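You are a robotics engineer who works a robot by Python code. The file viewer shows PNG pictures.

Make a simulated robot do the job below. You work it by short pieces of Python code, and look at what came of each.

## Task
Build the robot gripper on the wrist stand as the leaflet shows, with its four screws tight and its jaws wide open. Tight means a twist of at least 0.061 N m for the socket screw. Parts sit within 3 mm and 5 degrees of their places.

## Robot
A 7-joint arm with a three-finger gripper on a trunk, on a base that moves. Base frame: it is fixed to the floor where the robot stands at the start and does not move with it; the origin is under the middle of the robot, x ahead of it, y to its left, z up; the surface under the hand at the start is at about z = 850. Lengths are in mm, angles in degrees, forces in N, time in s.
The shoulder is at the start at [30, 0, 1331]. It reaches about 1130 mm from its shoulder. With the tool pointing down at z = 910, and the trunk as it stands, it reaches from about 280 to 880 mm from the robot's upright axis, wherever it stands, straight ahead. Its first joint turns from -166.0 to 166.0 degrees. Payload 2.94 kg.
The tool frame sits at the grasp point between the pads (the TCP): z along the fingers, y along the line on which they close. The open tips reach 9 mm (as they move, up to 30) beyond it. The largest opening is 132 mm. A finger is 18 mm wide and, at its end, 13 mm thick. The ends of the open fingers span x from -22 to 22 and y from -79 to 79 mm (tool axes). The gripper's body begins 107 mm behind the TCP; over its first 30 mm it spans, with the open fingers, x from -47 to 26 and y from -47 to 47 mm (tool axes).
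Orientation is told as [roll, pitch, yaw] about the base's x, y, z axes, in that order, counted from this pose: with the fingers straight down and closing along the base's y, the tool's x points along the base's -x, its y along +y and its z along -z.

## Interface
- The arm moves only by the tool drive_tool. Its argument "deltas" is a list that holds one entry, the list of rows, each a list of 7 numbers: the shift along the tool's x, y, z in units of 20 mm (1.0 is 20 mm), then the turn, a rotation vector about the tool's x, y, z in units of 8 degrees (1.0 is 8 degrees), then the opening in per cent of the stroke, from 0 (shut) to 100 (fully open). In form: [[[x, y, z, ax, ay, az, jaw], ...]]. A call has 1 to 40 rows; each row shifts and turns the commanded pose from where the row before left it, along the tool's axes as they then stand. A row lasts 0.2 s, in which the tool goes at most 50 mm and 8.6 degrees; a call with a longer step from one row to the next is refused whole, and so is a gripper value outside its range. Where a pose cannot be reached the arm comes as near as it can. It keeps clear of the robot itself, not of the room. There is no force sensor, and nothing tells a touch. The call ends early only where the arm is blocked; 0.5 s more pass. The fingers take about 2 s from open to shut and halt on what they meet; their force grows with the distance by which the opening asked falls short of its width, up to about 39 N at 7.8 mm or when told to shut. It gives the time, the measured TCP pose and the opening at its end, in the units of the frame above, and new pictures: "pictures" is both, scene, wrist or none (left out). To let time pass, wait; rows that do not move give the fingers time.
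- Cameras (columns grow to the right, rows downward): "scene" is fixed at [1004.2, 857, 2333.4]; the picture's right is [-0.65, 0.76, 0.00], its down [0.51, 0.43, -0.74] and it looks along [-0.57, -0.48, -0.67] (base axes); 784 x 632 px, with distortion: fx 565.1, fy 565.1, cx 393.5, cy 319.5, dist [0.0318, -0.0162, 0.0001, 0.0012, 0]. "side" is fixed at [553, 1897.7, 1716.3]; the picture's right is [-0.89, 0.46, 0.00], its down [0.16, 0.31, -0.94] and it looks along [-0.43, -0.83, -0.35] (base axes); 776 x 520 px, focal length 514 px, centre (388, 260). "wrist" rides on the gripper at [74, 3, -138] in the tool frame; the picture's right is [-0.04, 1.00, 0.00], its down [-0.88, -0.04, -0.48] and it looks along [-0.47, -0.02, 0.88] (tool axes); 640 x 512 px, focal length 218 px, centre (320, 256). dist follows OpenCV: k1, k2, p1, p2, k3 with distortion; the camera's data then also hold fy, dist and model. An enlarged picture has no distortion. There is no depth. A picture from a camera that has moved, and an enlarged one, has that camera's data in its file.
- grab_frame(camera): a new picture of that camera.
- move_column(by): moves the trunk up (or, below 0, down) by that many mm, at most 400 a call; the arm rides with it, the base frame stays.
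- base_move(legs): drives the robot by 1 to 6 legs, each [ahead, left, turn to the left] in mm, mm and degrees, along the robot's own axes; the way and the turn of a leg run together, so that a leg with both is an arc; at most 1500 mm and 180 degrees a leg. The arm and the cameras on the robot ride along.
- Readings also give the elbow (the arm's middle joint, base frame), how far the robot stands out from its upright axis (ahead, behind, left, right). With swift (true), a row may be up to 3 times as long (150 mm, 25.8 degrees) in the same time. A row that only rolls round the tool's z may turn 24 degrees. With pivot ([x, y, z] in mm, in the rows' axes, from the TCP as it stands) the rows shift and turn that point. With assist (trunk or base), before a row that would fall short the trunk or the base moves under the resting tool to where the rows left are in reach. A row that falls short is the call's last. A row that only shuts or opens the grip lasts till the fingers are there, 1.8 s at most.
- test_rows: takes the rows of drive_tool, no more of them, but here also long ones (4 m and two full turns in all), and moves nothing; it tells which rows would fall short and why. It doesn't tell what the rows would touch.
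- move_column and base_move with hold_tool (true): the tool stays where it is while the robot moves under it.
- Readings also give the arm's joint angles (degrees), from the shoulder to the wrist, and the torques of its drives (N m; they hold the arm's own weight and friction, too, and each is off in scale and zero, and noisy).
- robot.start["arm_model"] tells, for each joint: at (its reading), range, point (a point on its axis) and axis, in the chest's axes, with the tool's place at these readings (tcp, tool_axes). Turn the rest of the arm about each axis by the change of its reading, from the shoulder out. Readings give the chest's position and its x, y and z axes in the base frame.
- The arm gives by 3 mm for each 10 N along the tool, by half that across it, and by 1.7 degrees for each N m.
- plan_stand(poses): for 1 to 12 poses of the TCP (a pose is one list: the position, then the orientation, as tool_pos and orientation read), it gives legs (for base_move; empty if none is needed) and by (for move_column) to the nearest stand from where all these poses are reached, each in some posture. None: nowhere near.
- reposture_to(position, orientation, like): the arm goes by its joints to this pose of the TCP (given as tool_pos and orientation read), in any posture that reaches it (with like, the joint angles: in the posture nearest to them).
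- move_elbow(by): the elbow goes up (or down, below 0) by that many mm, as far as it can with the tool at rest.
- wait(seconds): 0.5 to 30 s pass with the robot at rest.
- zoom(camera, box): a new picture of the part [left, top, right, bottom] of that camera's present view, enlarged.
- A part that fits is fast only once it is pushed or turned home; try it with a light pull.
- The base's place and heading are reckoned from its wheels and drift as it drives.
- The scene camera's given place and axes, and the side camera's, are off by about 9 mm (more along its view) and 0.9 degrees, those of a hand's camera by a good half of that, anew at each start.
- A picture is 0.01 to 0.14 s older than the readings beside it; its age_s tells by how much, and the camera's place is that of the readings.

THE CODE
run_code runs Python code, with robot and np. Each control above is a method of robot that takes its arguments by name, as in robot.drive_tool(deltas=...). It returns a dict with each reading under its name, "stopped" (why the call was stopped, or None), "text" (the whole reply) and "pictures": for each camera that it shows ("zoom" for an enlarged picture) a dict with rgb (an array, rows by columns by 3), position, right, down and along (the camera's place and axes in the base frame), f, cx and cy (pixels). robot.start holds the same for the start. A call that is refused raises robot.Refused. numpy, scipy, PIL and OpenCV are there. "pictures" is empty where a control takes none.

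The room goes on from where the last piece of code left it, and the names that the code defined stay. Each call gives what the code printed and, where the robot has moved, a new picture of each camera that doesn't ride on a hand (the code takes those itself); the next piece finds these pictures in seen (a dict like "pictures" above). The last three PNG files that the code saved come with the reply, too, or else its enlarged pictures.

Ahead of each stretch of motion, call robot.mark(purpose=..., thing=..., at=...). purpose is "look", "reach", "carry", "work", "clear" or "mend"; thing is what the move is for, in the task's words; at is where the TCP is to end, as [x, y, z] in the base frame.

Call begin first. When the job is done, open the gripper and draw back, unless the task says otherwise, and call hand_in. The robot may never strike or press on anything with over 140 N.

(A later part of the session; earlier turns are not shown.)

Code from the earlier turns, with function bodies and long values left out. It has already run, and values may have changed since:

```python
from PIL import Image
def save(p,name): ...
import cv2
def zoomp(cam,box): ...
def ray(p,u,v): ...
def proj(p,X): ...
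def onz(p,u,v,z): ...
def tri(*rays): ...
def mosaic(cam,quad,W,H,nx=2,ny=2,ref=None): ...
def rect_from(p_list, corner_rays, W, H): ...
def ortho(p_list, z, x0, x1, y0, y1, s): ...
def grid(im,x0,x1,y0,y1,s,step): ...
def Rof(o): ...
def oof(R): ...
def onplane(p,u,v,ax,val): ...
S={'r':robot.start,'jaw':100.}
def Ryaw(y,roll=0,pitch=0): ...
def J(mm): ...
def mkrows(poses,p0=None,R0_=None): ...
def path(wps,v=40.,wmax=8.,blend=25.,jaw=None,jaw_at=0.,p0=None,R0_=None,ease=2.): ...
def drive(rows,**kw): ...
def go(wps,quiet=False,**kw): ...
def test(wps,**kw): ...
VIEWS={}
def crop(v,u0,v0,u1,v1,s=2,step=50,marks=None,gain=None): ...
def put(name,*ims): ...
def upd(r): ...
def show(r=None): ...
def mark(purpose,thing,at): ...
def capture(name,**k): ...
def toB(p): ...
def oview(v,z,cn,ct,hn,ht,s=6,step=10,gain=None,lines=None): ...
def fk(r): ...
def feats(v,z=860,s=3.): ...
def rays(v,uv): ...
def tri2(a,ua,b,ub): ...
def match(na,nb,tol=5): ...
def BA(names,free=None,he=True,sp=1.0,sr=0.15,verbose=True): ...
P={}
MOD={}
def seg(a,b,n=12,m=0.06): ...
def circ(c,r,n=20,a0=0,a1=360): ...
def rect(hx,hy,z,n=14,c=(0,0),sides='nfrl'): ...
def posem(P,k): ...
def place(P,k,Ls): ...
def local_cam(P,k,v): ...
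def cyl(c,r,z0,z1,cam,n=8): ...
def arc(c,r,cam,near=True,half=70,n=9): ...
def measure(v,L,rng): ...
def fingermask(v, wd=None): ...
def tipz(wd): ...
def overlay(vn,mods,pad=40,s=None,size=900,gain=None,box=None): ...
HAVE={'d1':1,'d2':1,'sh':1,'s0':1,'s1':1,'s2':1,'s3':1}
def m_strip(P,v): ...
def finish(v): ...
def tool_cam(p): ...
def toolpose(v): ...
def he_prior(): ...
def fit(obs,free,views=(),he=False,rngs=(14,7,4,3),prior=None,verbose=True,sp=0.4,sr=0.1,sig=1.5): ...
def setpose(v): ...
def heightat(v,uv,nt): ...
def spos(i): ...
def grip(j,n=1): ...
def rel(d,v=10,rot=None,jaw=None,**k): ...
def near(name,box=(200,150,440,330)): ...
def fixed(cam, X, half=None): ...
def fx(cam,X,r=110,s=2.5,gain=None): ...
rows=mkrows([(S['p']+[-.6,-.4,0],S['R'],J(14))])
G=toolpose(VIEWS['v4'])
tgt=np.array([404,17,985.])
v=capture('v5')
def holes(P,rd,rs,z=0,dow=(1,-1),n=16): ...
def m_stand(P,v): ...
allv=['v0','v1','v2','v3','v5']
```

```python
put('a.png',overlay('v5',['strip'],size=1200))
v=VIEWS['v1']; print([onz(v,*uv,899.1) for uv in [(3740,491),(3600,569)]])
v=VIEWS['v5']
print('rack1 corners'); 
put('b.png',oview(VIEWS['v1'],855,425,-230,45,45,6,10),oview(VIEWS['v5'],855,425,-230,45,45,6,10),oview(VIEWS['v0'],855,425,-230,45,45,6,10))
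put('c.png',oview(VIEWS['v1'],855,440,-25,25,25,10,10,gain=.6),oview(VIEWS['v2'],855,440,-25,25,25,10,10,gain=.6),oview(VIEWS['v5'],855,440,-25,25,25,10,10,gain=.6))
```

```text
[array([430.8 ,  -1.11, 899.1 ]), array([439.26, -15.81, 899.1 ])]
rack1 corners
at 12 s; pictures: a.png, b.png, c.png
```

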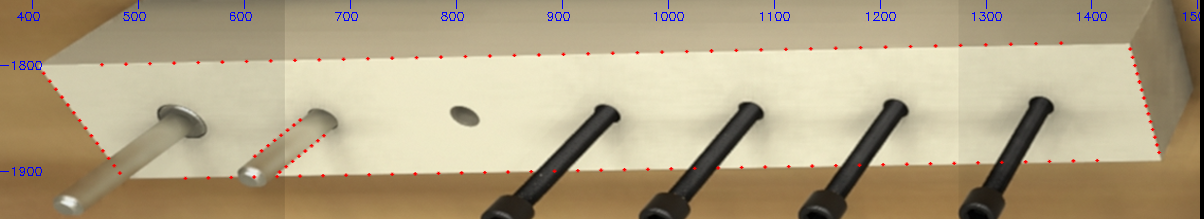

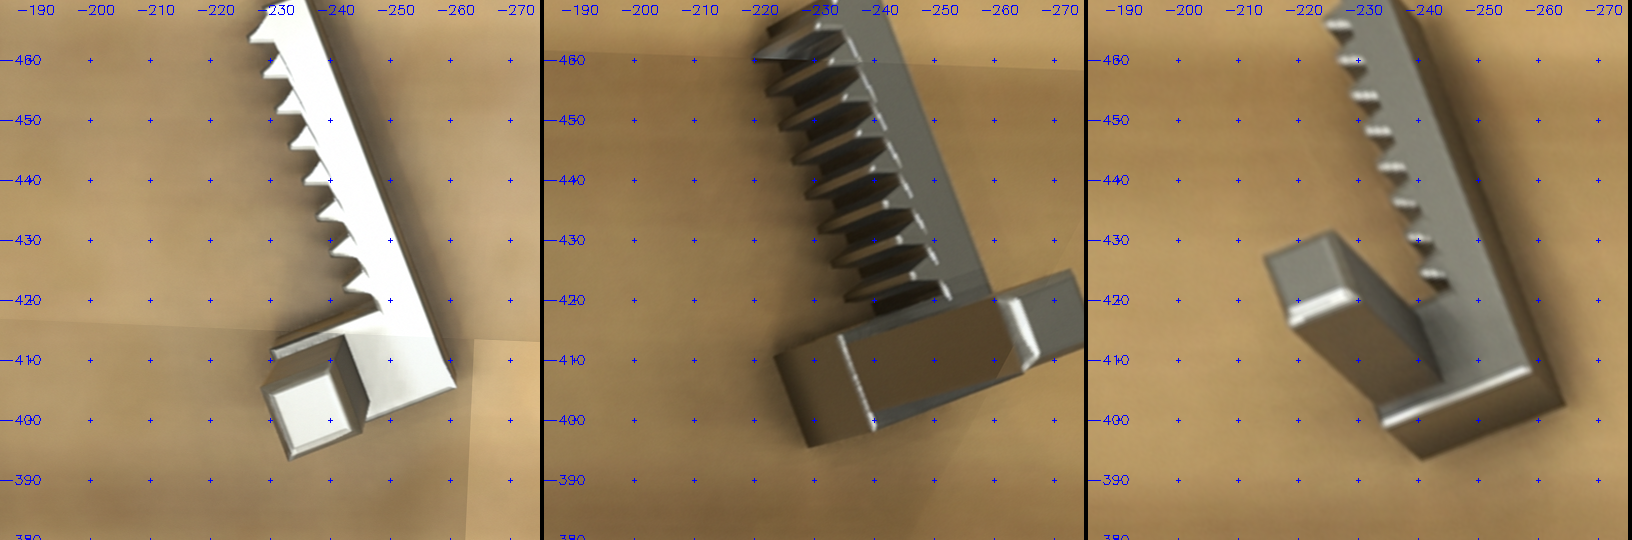

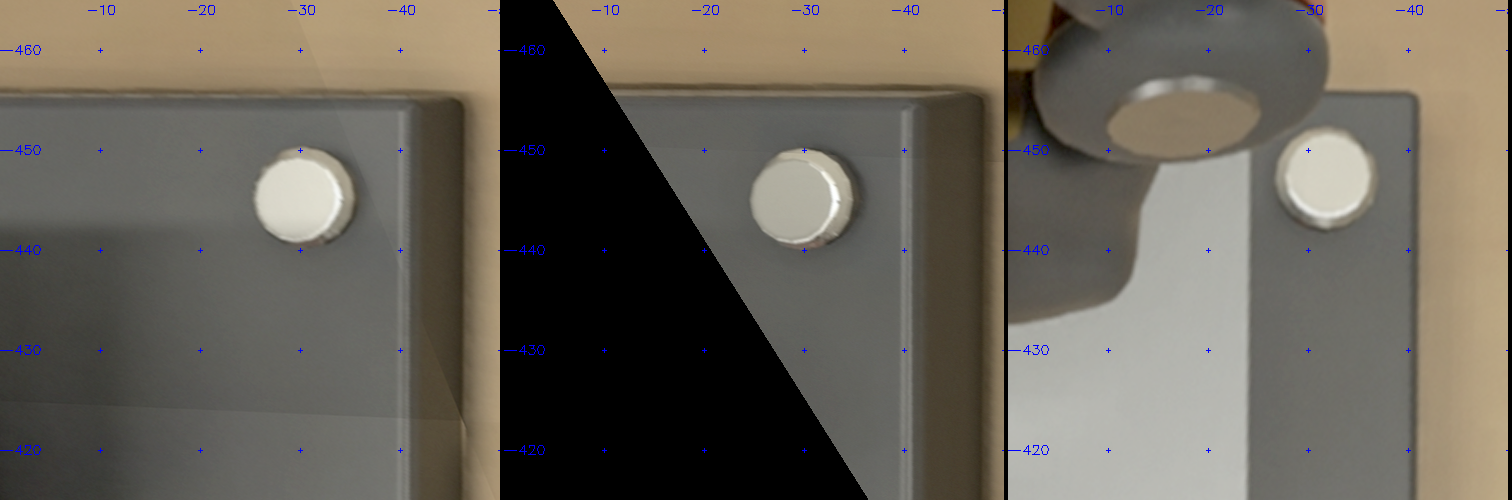

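```python
P.update({'st.L':90,'st.W':68,'h.d':18,'h.sy':30,'h.sx':25.4,'sb.z':-44})
def m_sb(P,v):
    return place(P,'st',rect(49.7,69.7,P['sb.z'],24,sides='f')+[circ([a*41,b*61,P['sb.z']+P.get('sb.h',1.8)],P.get('sb.r',3.8),16) for a in (1,-1) for b in (1,-1)])
fit([(n,'strip') for n in allv]+[('v1','st'),('v5','st')],['strip.n','strip.t','strip.z','strip.a','st.n','st.t','st.z','st.a','st.W','st.L','h.sx'],views=allv,he=True,sp=1,sr=.25,rngs=(30,20,14,8,4,3),sig=.7)
put('a.png',overlay('v5',['st'],size=500),overlay('v1',['st'],size=500))
```

```text
strip.n=544.54(0.59) strip.t=-237.33(0.52) strip.z=873.33(0.78) strip.a=-0.52(0.16) st.n=407.09(0.92) st.t=28.83(0.59) st.z=899.50(0.80) st.a=-0.54(0.16) st.W=67.67(0.10) st.L=89.84(0.08) h.sx=25.27(0.05)
  v0 [0.1  0.08 0.16 1.02 0.73 0.3 ]
  v1 [-0.05 -0.19 -0.11 -0.36 -0.06 -0.28]
  v2 [ 0.03 -0.15 -0.1  -0.4  -0.36  0.04]
  v3 [ 0.08 -0.03 -0.01  0.07 -0.19 -0.14]
  v5 [-0.02  0.16  0.09 -0.16  0.05  0.15]
  HE {'dr': array([ 0.29, -0.28,  0.29]), 'dt': array([0.21, 0.51, 0.97])} [0.11 0.12 0.18 0.47 0.39 0.64]
   v0/strip:106/140,0.09 v1/strip:118/140,0.07 v2/strip:120/140,0.09 v3/strip:110/140,0.09 v5/strip:88/124,0.09 v1/st:44/192,0.11 v5/st:115/192,0.08
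at 12 s; pictures: a.png
```

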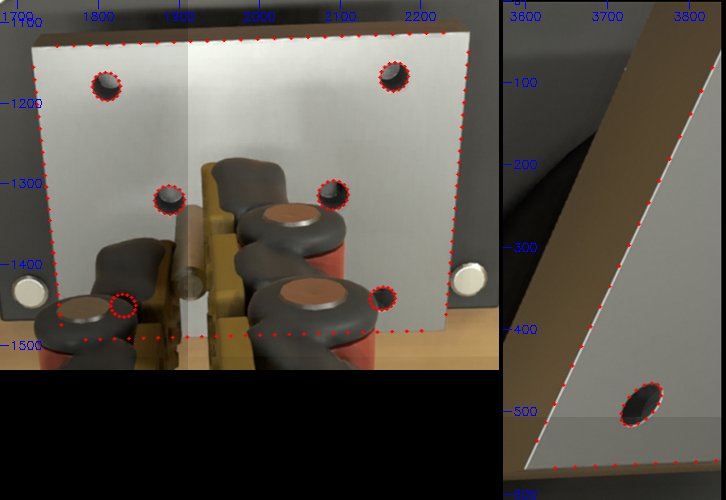

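```python
def intool(v,u,vv,ax,val): return onplane(tool_cam(v),u,vv,ax,val)
G=toolpose(VIEWS['v3']); print(G[1].T@(np.r_[spos(-1)[:2],892.3]-G[0]), intool(VIEWS['v3'],1910,1420,2,16.7))
fit([('v4','strip')],[],views=['v4'],verbose=False);G=toolpose(VIEWS['v4']); print(G[1].T@(np.r_[spos(-1)[:2],892.3]-G[0]), intool(VIEWS['v4'],1912,1424,2,16.7))
v=VIEWS['v5']; a=intool(v,1912,1426,2,16.7); print(a, intool(v,1913,1326,0,a[0]+3))
def stp(x,y,z=0): return place(P,'st',[np.array([[x,y,z]],float)])[0][0]
print(stp(0,-18))
put('a.png',fx('side',[397,17,945],r=50,s=6),fx('scene',[397,17,945],r=50,s=6))
```

```text
[ 7.06 -0.53 16.68] [ 6.78 -0.57 16.7 ]
[ 6.81  0.35 16.67] [ 6.21 -0.35 16.7 ]
[ 5.93 -0.36 16.7 ] [ 8.93 -0.48 46.13]
[406.92  10.83 899.5 ]
at 12 s; pictures: a.png
```

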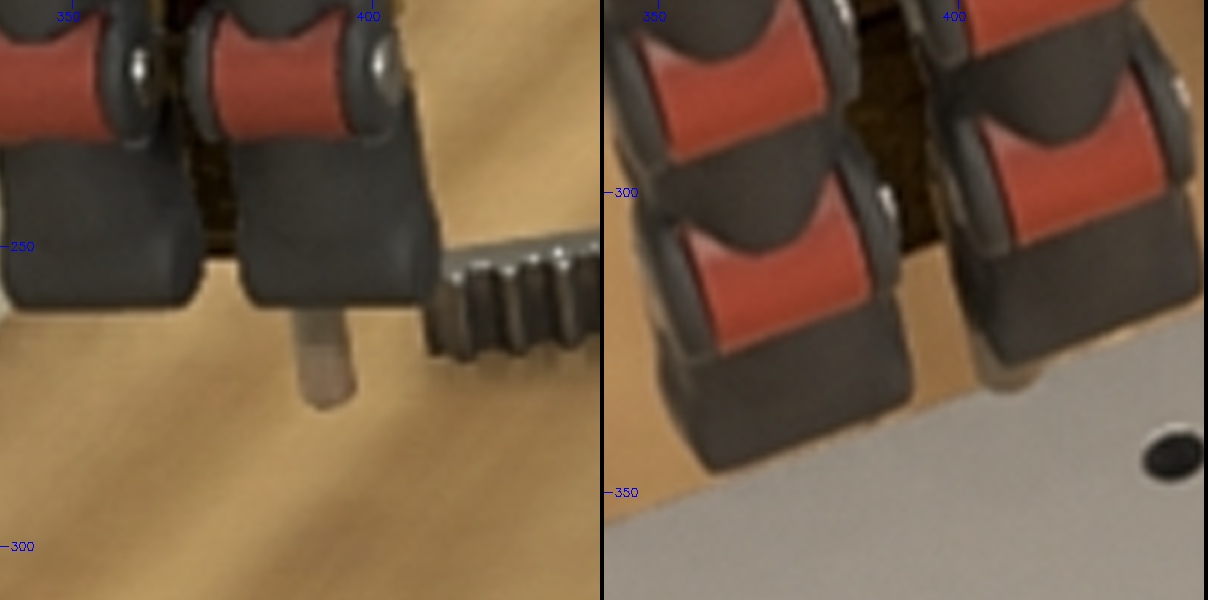

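```python
def aim(vn,pt_tool,goal,R=None):
    """shift that takes the tool point to goal (with tool turned to R), from view vn"""
    tp,tR=toolpose(VIEWS[vn]); R=tR if R is None else R
    want=np.array(goal,float)-R@np.array(pt_tool,float)
    return S['p']+want-tp, R@tR.T@S['R']
tip=np.array([6.2,-0.45,48])
tgt,Rt=aim('v5',tip,stp(0,-18,3),Ryaw(-0.3,0.2,-0.3))
mark('carry','dowel pin',tgt)
go([(tgt,Rt)],v=12)
def locate(name,mods=('st',),box=(200,150,440,330),rngs=(10,5,3)):
    v=near(name,box); fit([(name,m) for m in mods],[],views=[name],rngs=rngs,sp=1.5,sr=.2,sig=.7); tp,tR=toolpose(v); print('tool',tp,oof(tR)); return v
v=locate('v6')
tp,tR=toolpose(v); print('tip off hole',tp+tR@tip-stp(0,-18))
put('a.png',crop(v,1800,1200,2050,1500,2.4),fx('side',stp(0,-18),r=50,s=7))
```

```text
t 13.4 B [411.6  10.8 950.3] ori [ 0.3 -0.6  0.1] w 5.9 stop None q [24.9, 12.4, 49.1, 108.4, 2.1, 9.3, -2.8] tq [2.67, -24.76, -16.73, -4.87, 0.12, -0.28, -0.21]
  err [-1.38 -0.28 -0.08] rows 6

  v6 [0.05 0.09 0.02 1.   0.27 0.16]
   v6/st:116/192,0.17
tool [412.65  11.02 950.46] [ 0.35 -0.51  0.12]
tip off hole [-0.04  0.02  2.91]
at 13 s; pictures: scene, side, a.png
```

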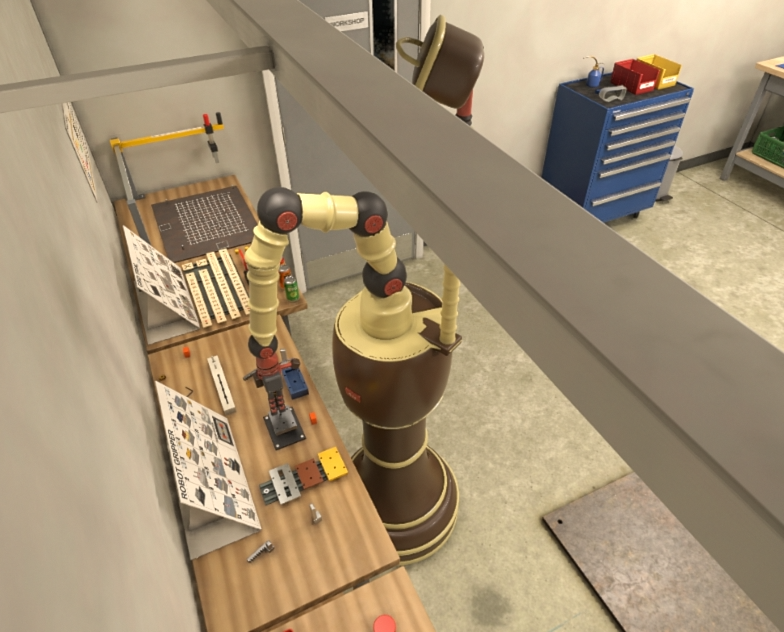

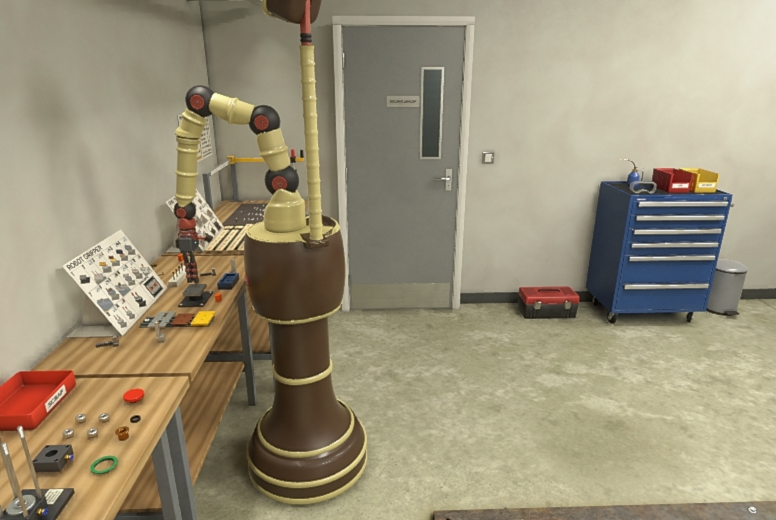

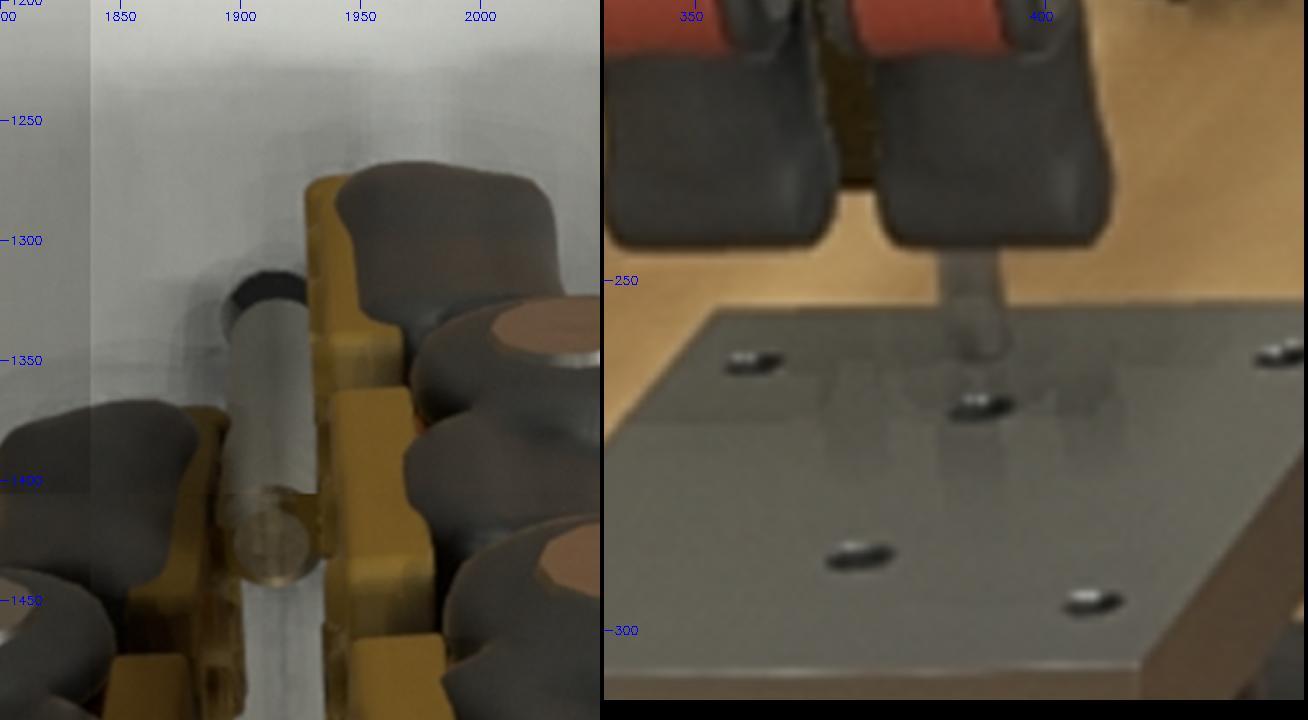

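```python
mark('carry','dowel pin',S['p']+[0,0,-16])
rel([0,0,-10],v=4,ease=1)
v=locate('v7')
tp,tR=toolpose(v); print('tip off hole',tp+tR@tip-stp(0,-18))
put('a.png',crop(v,1800,1200,2050,1500,2.0),fx('side',stp(0,-18),r=50,s=6))
```

```text
t 14.6 B [411.9  10.2 939.6] ori [ 0.3 -0.9  0. ] w 5.9 stop None q [24.9, 13.5, 49.8, 107.6, 2.5, 8.1, -3.2] tq [2.62, -24.0, -14.95, -2.75, 0.12, 0.36, -0.21]
  err [ 0.25 -0.55 -0.7 ] rows 4

  v7 [0.02 0.17 0.08 1.06 0.65 1.35]
   v7/st:113/192,0.13
tool [412.96  10.85 940.95] [ 0.32 -0.73  0.08]
tip off hole [ 0.45 -0.17 -6.62]
at 15 s; pictures: scene, side, a.png
```

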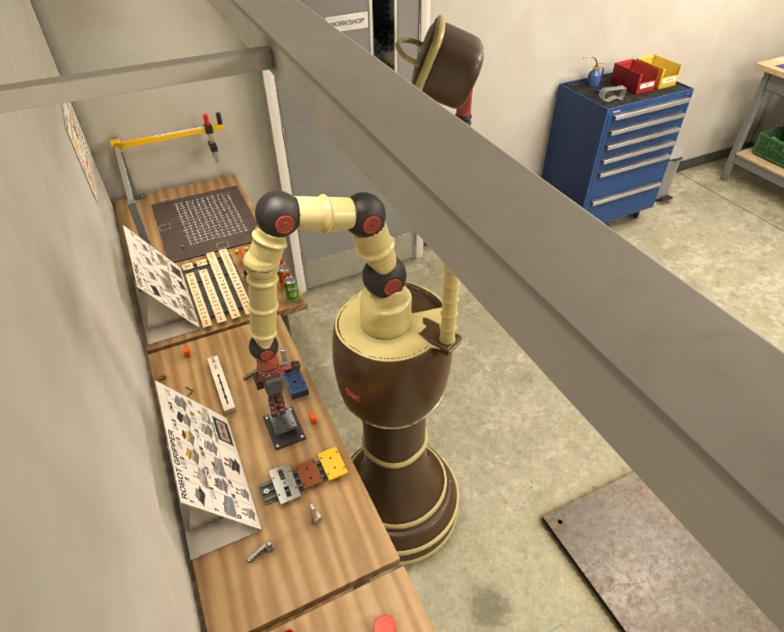

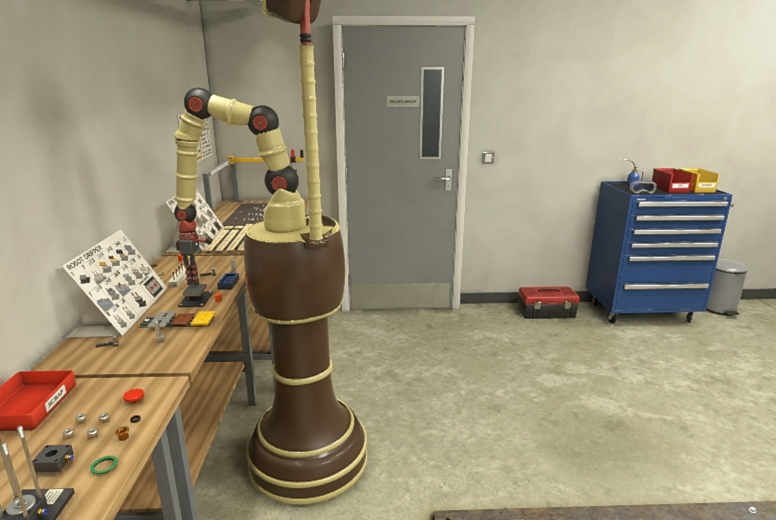

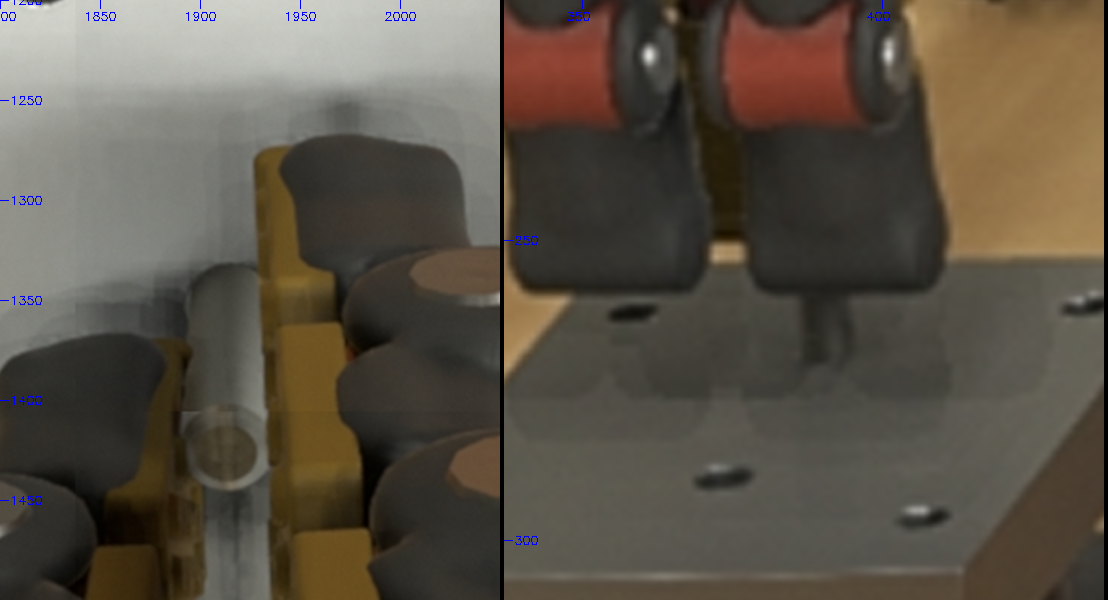

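```python
mark('work','dowel pin',S['p']+[0,0,-10])
rel([-0.3,0.2,-10],v=4,ease=1)
v=locate('v8')
tp,tR=toolpose(v); print('tip off hole',tp+tR@tip-stp(0,-18))
put('a.png',crop(v,1800,1200,2050,1500,2.0),fx('side',stp(0,-18),r=50,s=6))
```

```text
t 15.7 B [412.1  10.3 936.2] ori [ 0.1 -0.8  0.1] w 5.9 stop None q [24.7, 14.3, 49.9, 107.1, 1.2, 7.9, -1.6] tq [0.86, -16.66, -9.95, -1.64, 0.27, 0.2, -0.21]
  err [ 0.48 -0.12  6.6 ] rows 4

  v8 [0.1  0.15 0.03 0.92 0.66 0.65]
   v8/st:110/192,0.14
tool [412.99  10.94 936.85] [ 0.2  -0.65  0.13]
tip off hole [  0.42  -0.18 -10.72]
at 16 s; pictures: scene, side, a.png
```

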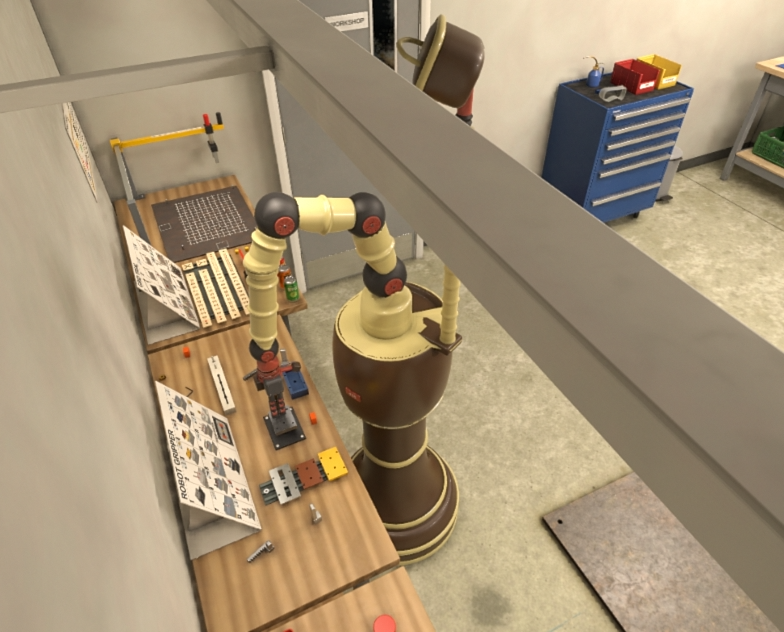

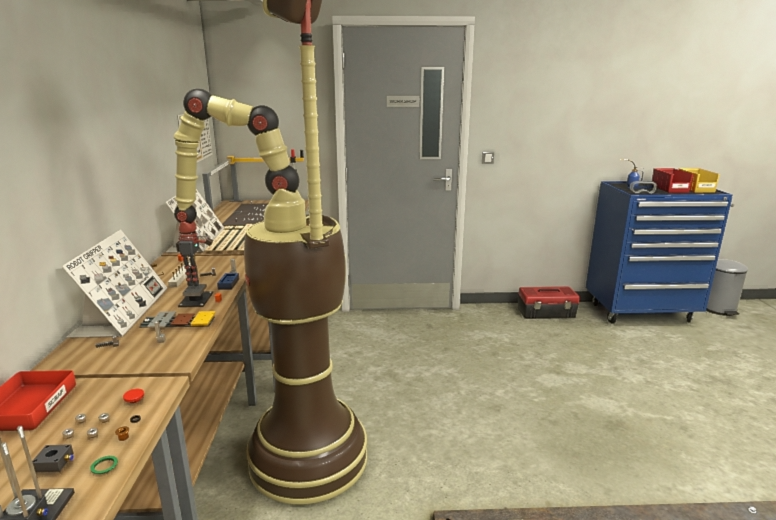

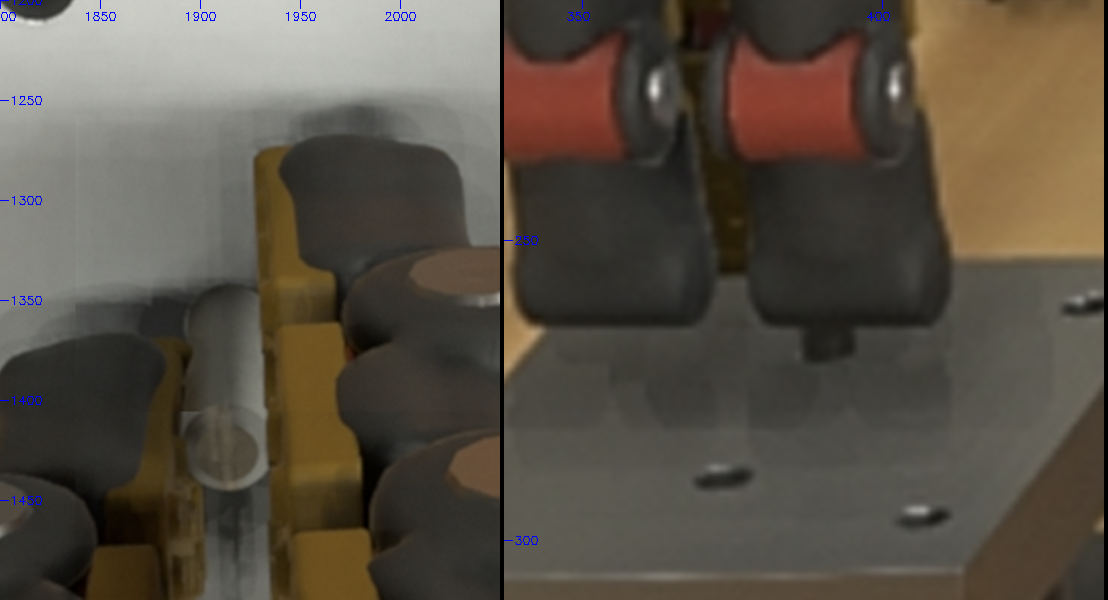

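```python
mark('clear','dowel pin',S['p']+[0,0,50])
rel([0,0,3],v=4,ease=1)
if S['p'][2]<937.3:
    drive([[0,0,-2.5/20,0,0,0,J(22)],[0,0,0,0,0,0,J(22)]]); show()
    pre=np.r_[spos(-2)[:2]+[6.5,0],937]
    mark('reach','second dowel pin',pre)
    go([(S['p']+[0,0,50],None,25),(pre+[-15,25,40],Ryaw(0)),(pre,Ryaw(0),20)],blend=30)
    v=locate('v9',('strip',),box=(200,170,530,260))
put('a.png',fx('side',stp(0,-18),r=50,s=6))
```

```text
t 16.3 B [412.1  10.3 936.3] ori [ 0.2 -0.6  0. ] w 5.9 stop None q [24.8, 14.2, 49.9, 107.1, 1.8, 7.9, -2.4] tq [1.42, -20.34, -12.23, -1.88, 0.05, 0.53, -0.11]
  err [ 0.   0.  -2.9] rows 2
t 17.3 B [410.   12.  936.1] ori [ 0.4 -0.3 -0.4] w 22.1 stop None q [24.9, 14.2, 50.0, 107.1, 3.1, 8.2, -3.3] tq [2.34, -24.83, -17.06, -4.99, 0.09, -0.12, -0.17]
t 20.7 B [ 551.7 -307.5  936.6] ori [ 0.1 -0.2  0.2] w 22.1 stop None q [55.9, 36.4, 35.6, 76.7, 0.6, 30.9, -32.3] tq [2.42, -37.07, -21.37, -9.65, -0.02, -0.27, -0.06]
  err [ 1.33 -0.17 -0.4 ] rows 15

  v9 [ 0.13 -0.12  0.02  0.76 -0.05  1.26]
   v9/strip:102/124,0.08
tool [ 552.48 -307.56  937.86] [ 0.23 -0.32  0.22]
at 21 s; pictures: scene, side, a.png
```

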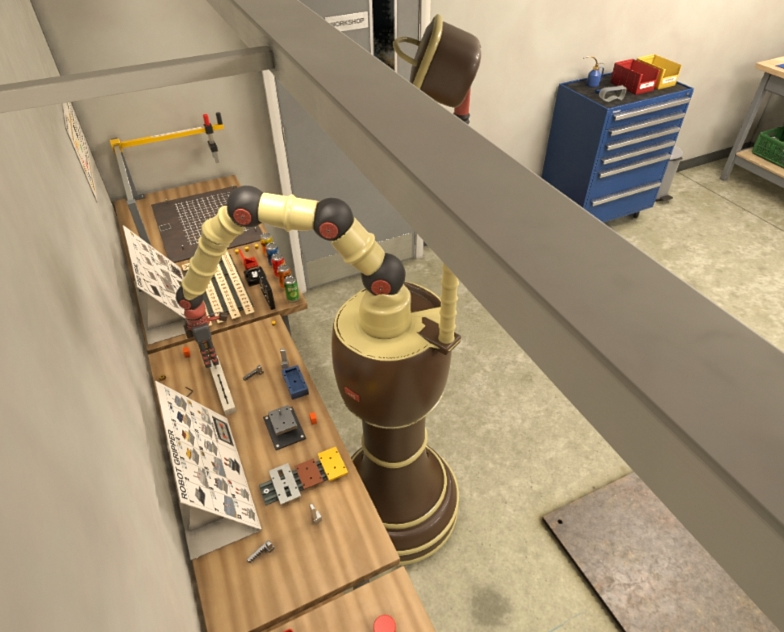

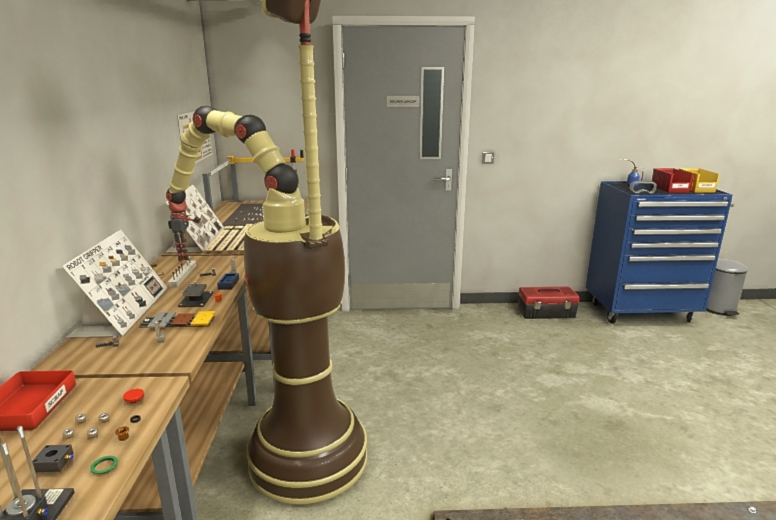

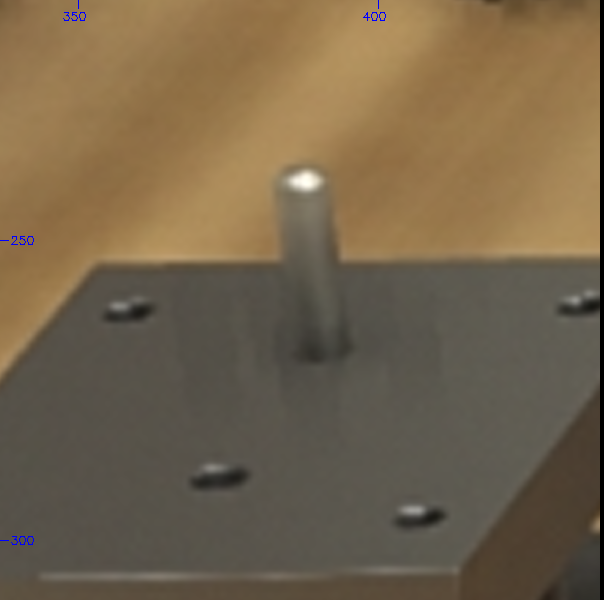

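```python
tgt,Rt=aim('v9',[6.6,0,17],np.r_[spos(-2)[:2],892.3],Ryaw(0))
mark('reach','second dowel pin',tgt)
go([(tgt,Rt)],v=12)
v=locate('v10',('strip',),box=(200,170,530,260))
tp,tR=toolpose(v); q=tR.T@(np.r_[spos(-2)[:2],892.3]-tp); print('dowel top in tool',q)
if abs(q[0]-6.6)<0.8 and abs(q[1])<1.2:
    grip(0)
    v=locate('v11',('strip',),box=(200,170,530,260))
    tp,tR=toolpose(v); q=tR.T@(np.r_[spos(-2)[:2],892.3]-tp); print('dowel top in tool',q)
put('a.png',crop(v,1800,1200,2050,1500,2.0))
```

```text
t 22.0 B [ 551.3 -308.6  908.5] ori [-0.4  0.1  0.3] w 22.1 stop None q [55.7, 39.3, 36.2, 75.1, -0.5, 29.1, -31.2] tq [2.81, -37.84, -20.93, -8.77, 0.01, -0.25, -0.16]
  err [ 1.58 -1.28  0.46] rows 5

  v10 [ 0.18 -0.05 -0.04 -0.49  1.01  0.32]
   v10/strip:101/124,0.07
tool [ 550.83 -307.55  908.82] [-0.22  0.05  0.26]
dowel top in tool [ 6.92  0.31 16.53]
t 23.1 B [ 551.7 -308.5  908.6] ori [-0.3  0.2  0.3] w 5.7 stop None q [55.7, 39.4, 36.2, 74.9, -0.5, 29.3, -31.2] tq [3.19, -37.4, -21.79, -9.35, 0.01, -0.24, -0.17]

  v11 [ 0.06 -0.09 -0.06 -0.51  1.14  0.28]
   v11/strip:84/124,0.06
tool [ 551.22 -307.35  908.88] [-0.24  0.11  0.24]
dowel top in tool [ 7.29  0.12 16.6 ]
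at 23 s; pictures: scene, side, a.png
```

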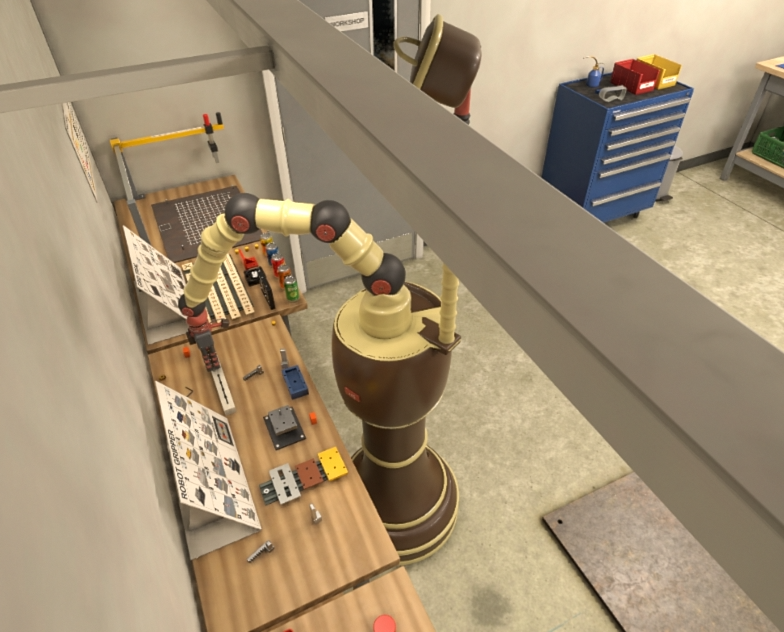

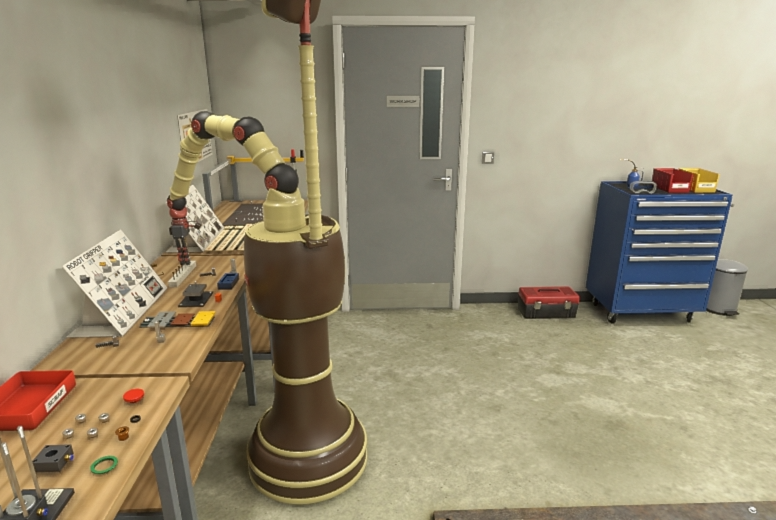

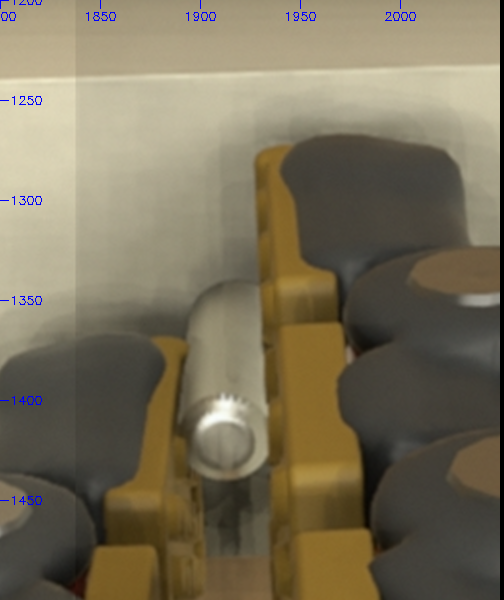

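```python
def locate(name,mods=('st',),box=(200,150,440,330),rngs=(14,7,4,3),sync=True):
    upd(S['r'])
    v=near(name,box); fit([(name,m) for m in mods],[],views=[name],rngs=rngs,sp=1.2,sr=.15,sig=.7,verbose=False); tp,tR=toolpose(v)
    st_=[]
    for m in mods:
        ms=[(measure(v,L,3),proj(v,L)) for L in MOD[m](P,v)]
        e=np.concatenate([np.abs(((q-a[0])*a[1]).sum(1))[a[2]] for a,q in ms]); st_.append('%s %d pts %.2f'%(m,(e<1.2).sum(),np.median(e) if len(e) else -1))
    print(name,'tool',tp,oof(tR),'corr',v['corr'],st_)
    if sync: S['p'],S['R']=tp,tR
    return v
def at(pt_tool,goal,R): return np.array(goal,float)-R@np.array(pt_tool,float)
S['p'],S['R']=toolpose(VIEWS['v11'])
tip=np.array([7.0,-0.45,46.5]); Rg=Ryaw(0)
tgt=at(tip,stp(0,18,4),Rg)
mark('carry','second dowel pin',tgt)
go([(S['p']+[0,0,22],None,12),(S['p']+[0,0,75],None,30),(tgt+[0,0,45],Rg),(tgt,Rg,14)],blend=25)
HAVE['d2']=0
v=locate('v12')
print('tip off hole',S['p']+S['R']@tip-stp(0,18))
put('a.png',crop(v,1800,1200,2050,1500,2.0),fx('side',stp(0,18),r=50,s=6))
```

```text
t 27.2 B [414.1  48.2 948.2] ori [-0.2  0.1 -0.2] w 5.7 stop None q [19.2, 12.5, 49.7, 106.8, -0.3, 11.0, 5.7] tq [2.16, -26.01, -17.03, -4.81, 0.02, -0.26, -0.13]
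  err [-0.19  0.88 -1.8 ] rows 19
v12 tool [414.99  47.84 950.42] [-0.15  0.21 -0.2 ] corr [ 0.05  0.11 -0.    0.93 -0.32  2.22] ['st 127 pts 0.16']
tip off hole [0.56 0.47 4.45]
at 27 s; pictures: scene, side, a.png
```

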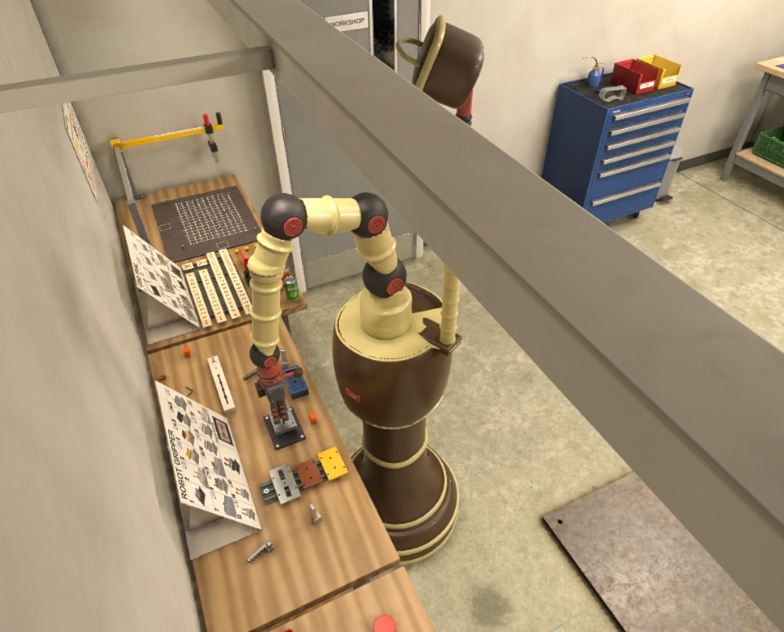

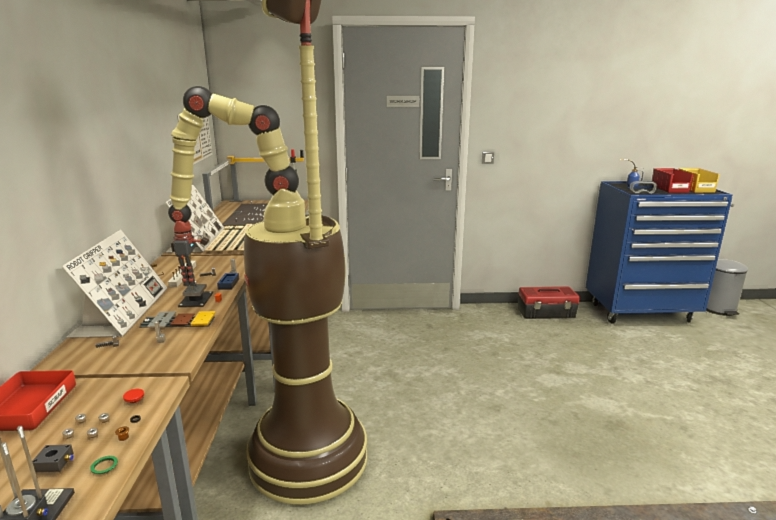

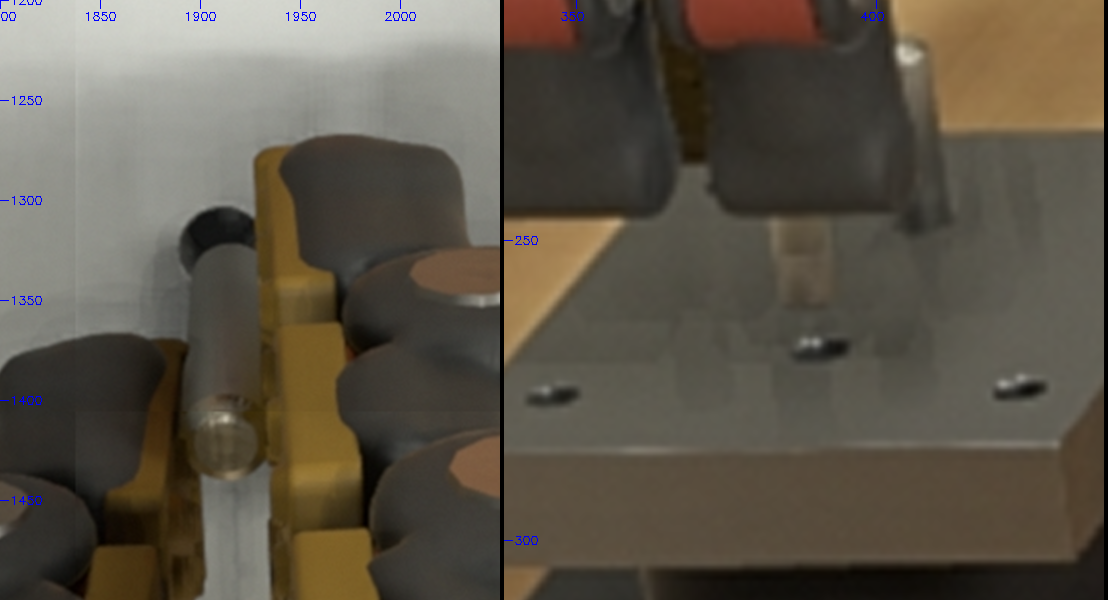

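```python
p0=S['p']+[-.85,-.45,0]
mark('work','second dowel pin',np.r_[p0[:2],937])
go([(p0+[0,0,-1.5],None,3),(np.r_[p0[:2],931.5],None,4)],blend=1,ease=1)
v=locate('v13',sync=False)
put('a.png',crop(v,1800,1200,2050,1500,2.0),fx('side',stp(0,18),r=50,s=6))
```

```text
t 28.6 B [413.8  48.7 936.3] ori [-0.3  0.2 -0.2] w 5.7 stop None q [19.2, 14.4, 50.4, 105.4, -0.8, 10.0, 6.1] tq [1.41, -19.35, -12.87, -4.25, 0.19, -0.68, -0.16]
  err [-0.33  1.32  4.8 ] rows 6
v13 tool [414.66  47.18 936.39] [-0.21  0.28 -0.24] corr [ 0.09  0.08 -0.04  0.84 -1.53  0.09] ['st 121 pts 0.17']
at 29 s; pictures: scene, side, a.png
```

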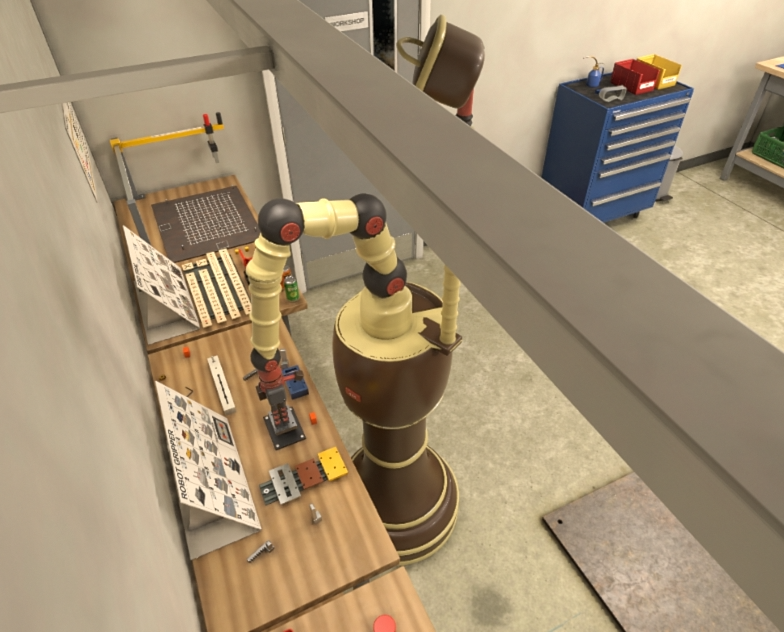

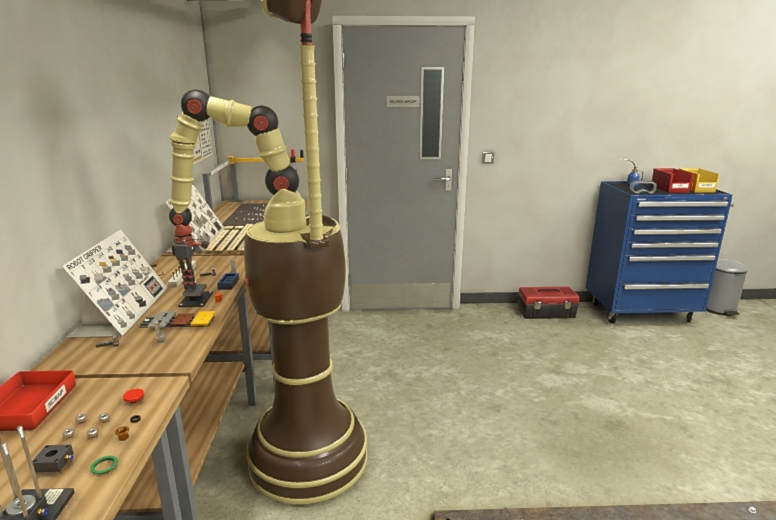

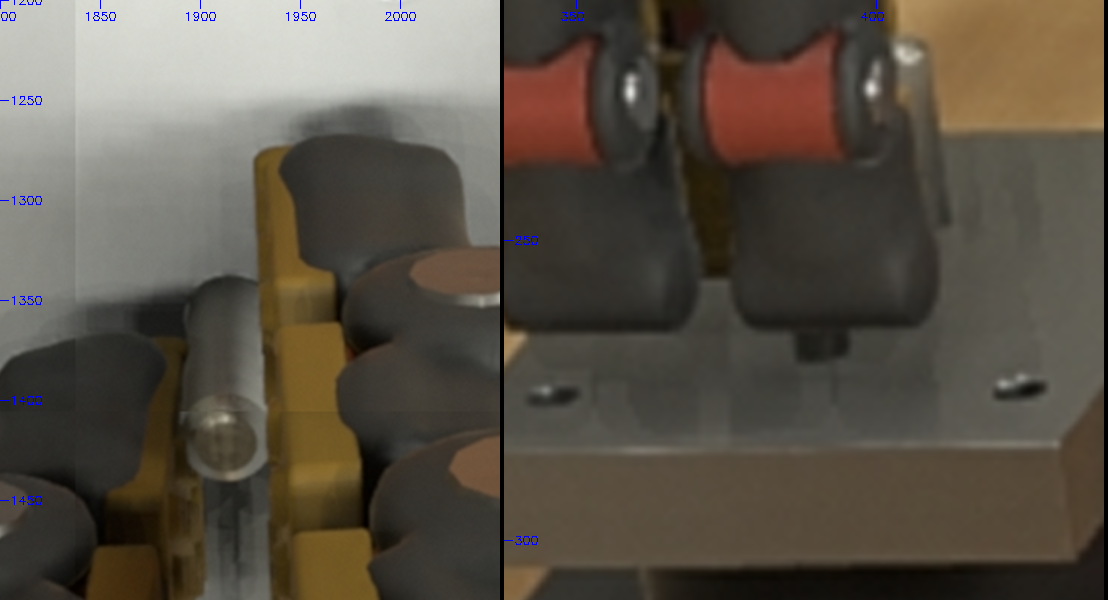

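```python
put('a.png',oview(VIEWS['v5'],866,425,225,135,85,4.5,20),oview(VIEWS['v5'],878,325,-150,60,100,4.5,20))
put('b.png',fx('side',[400,225,865],r=220,s=2.2),fx('side',[325,-130,865],r=130,s=3.7))
```

```text
at 29 s; pictures: a.png, b.png
```

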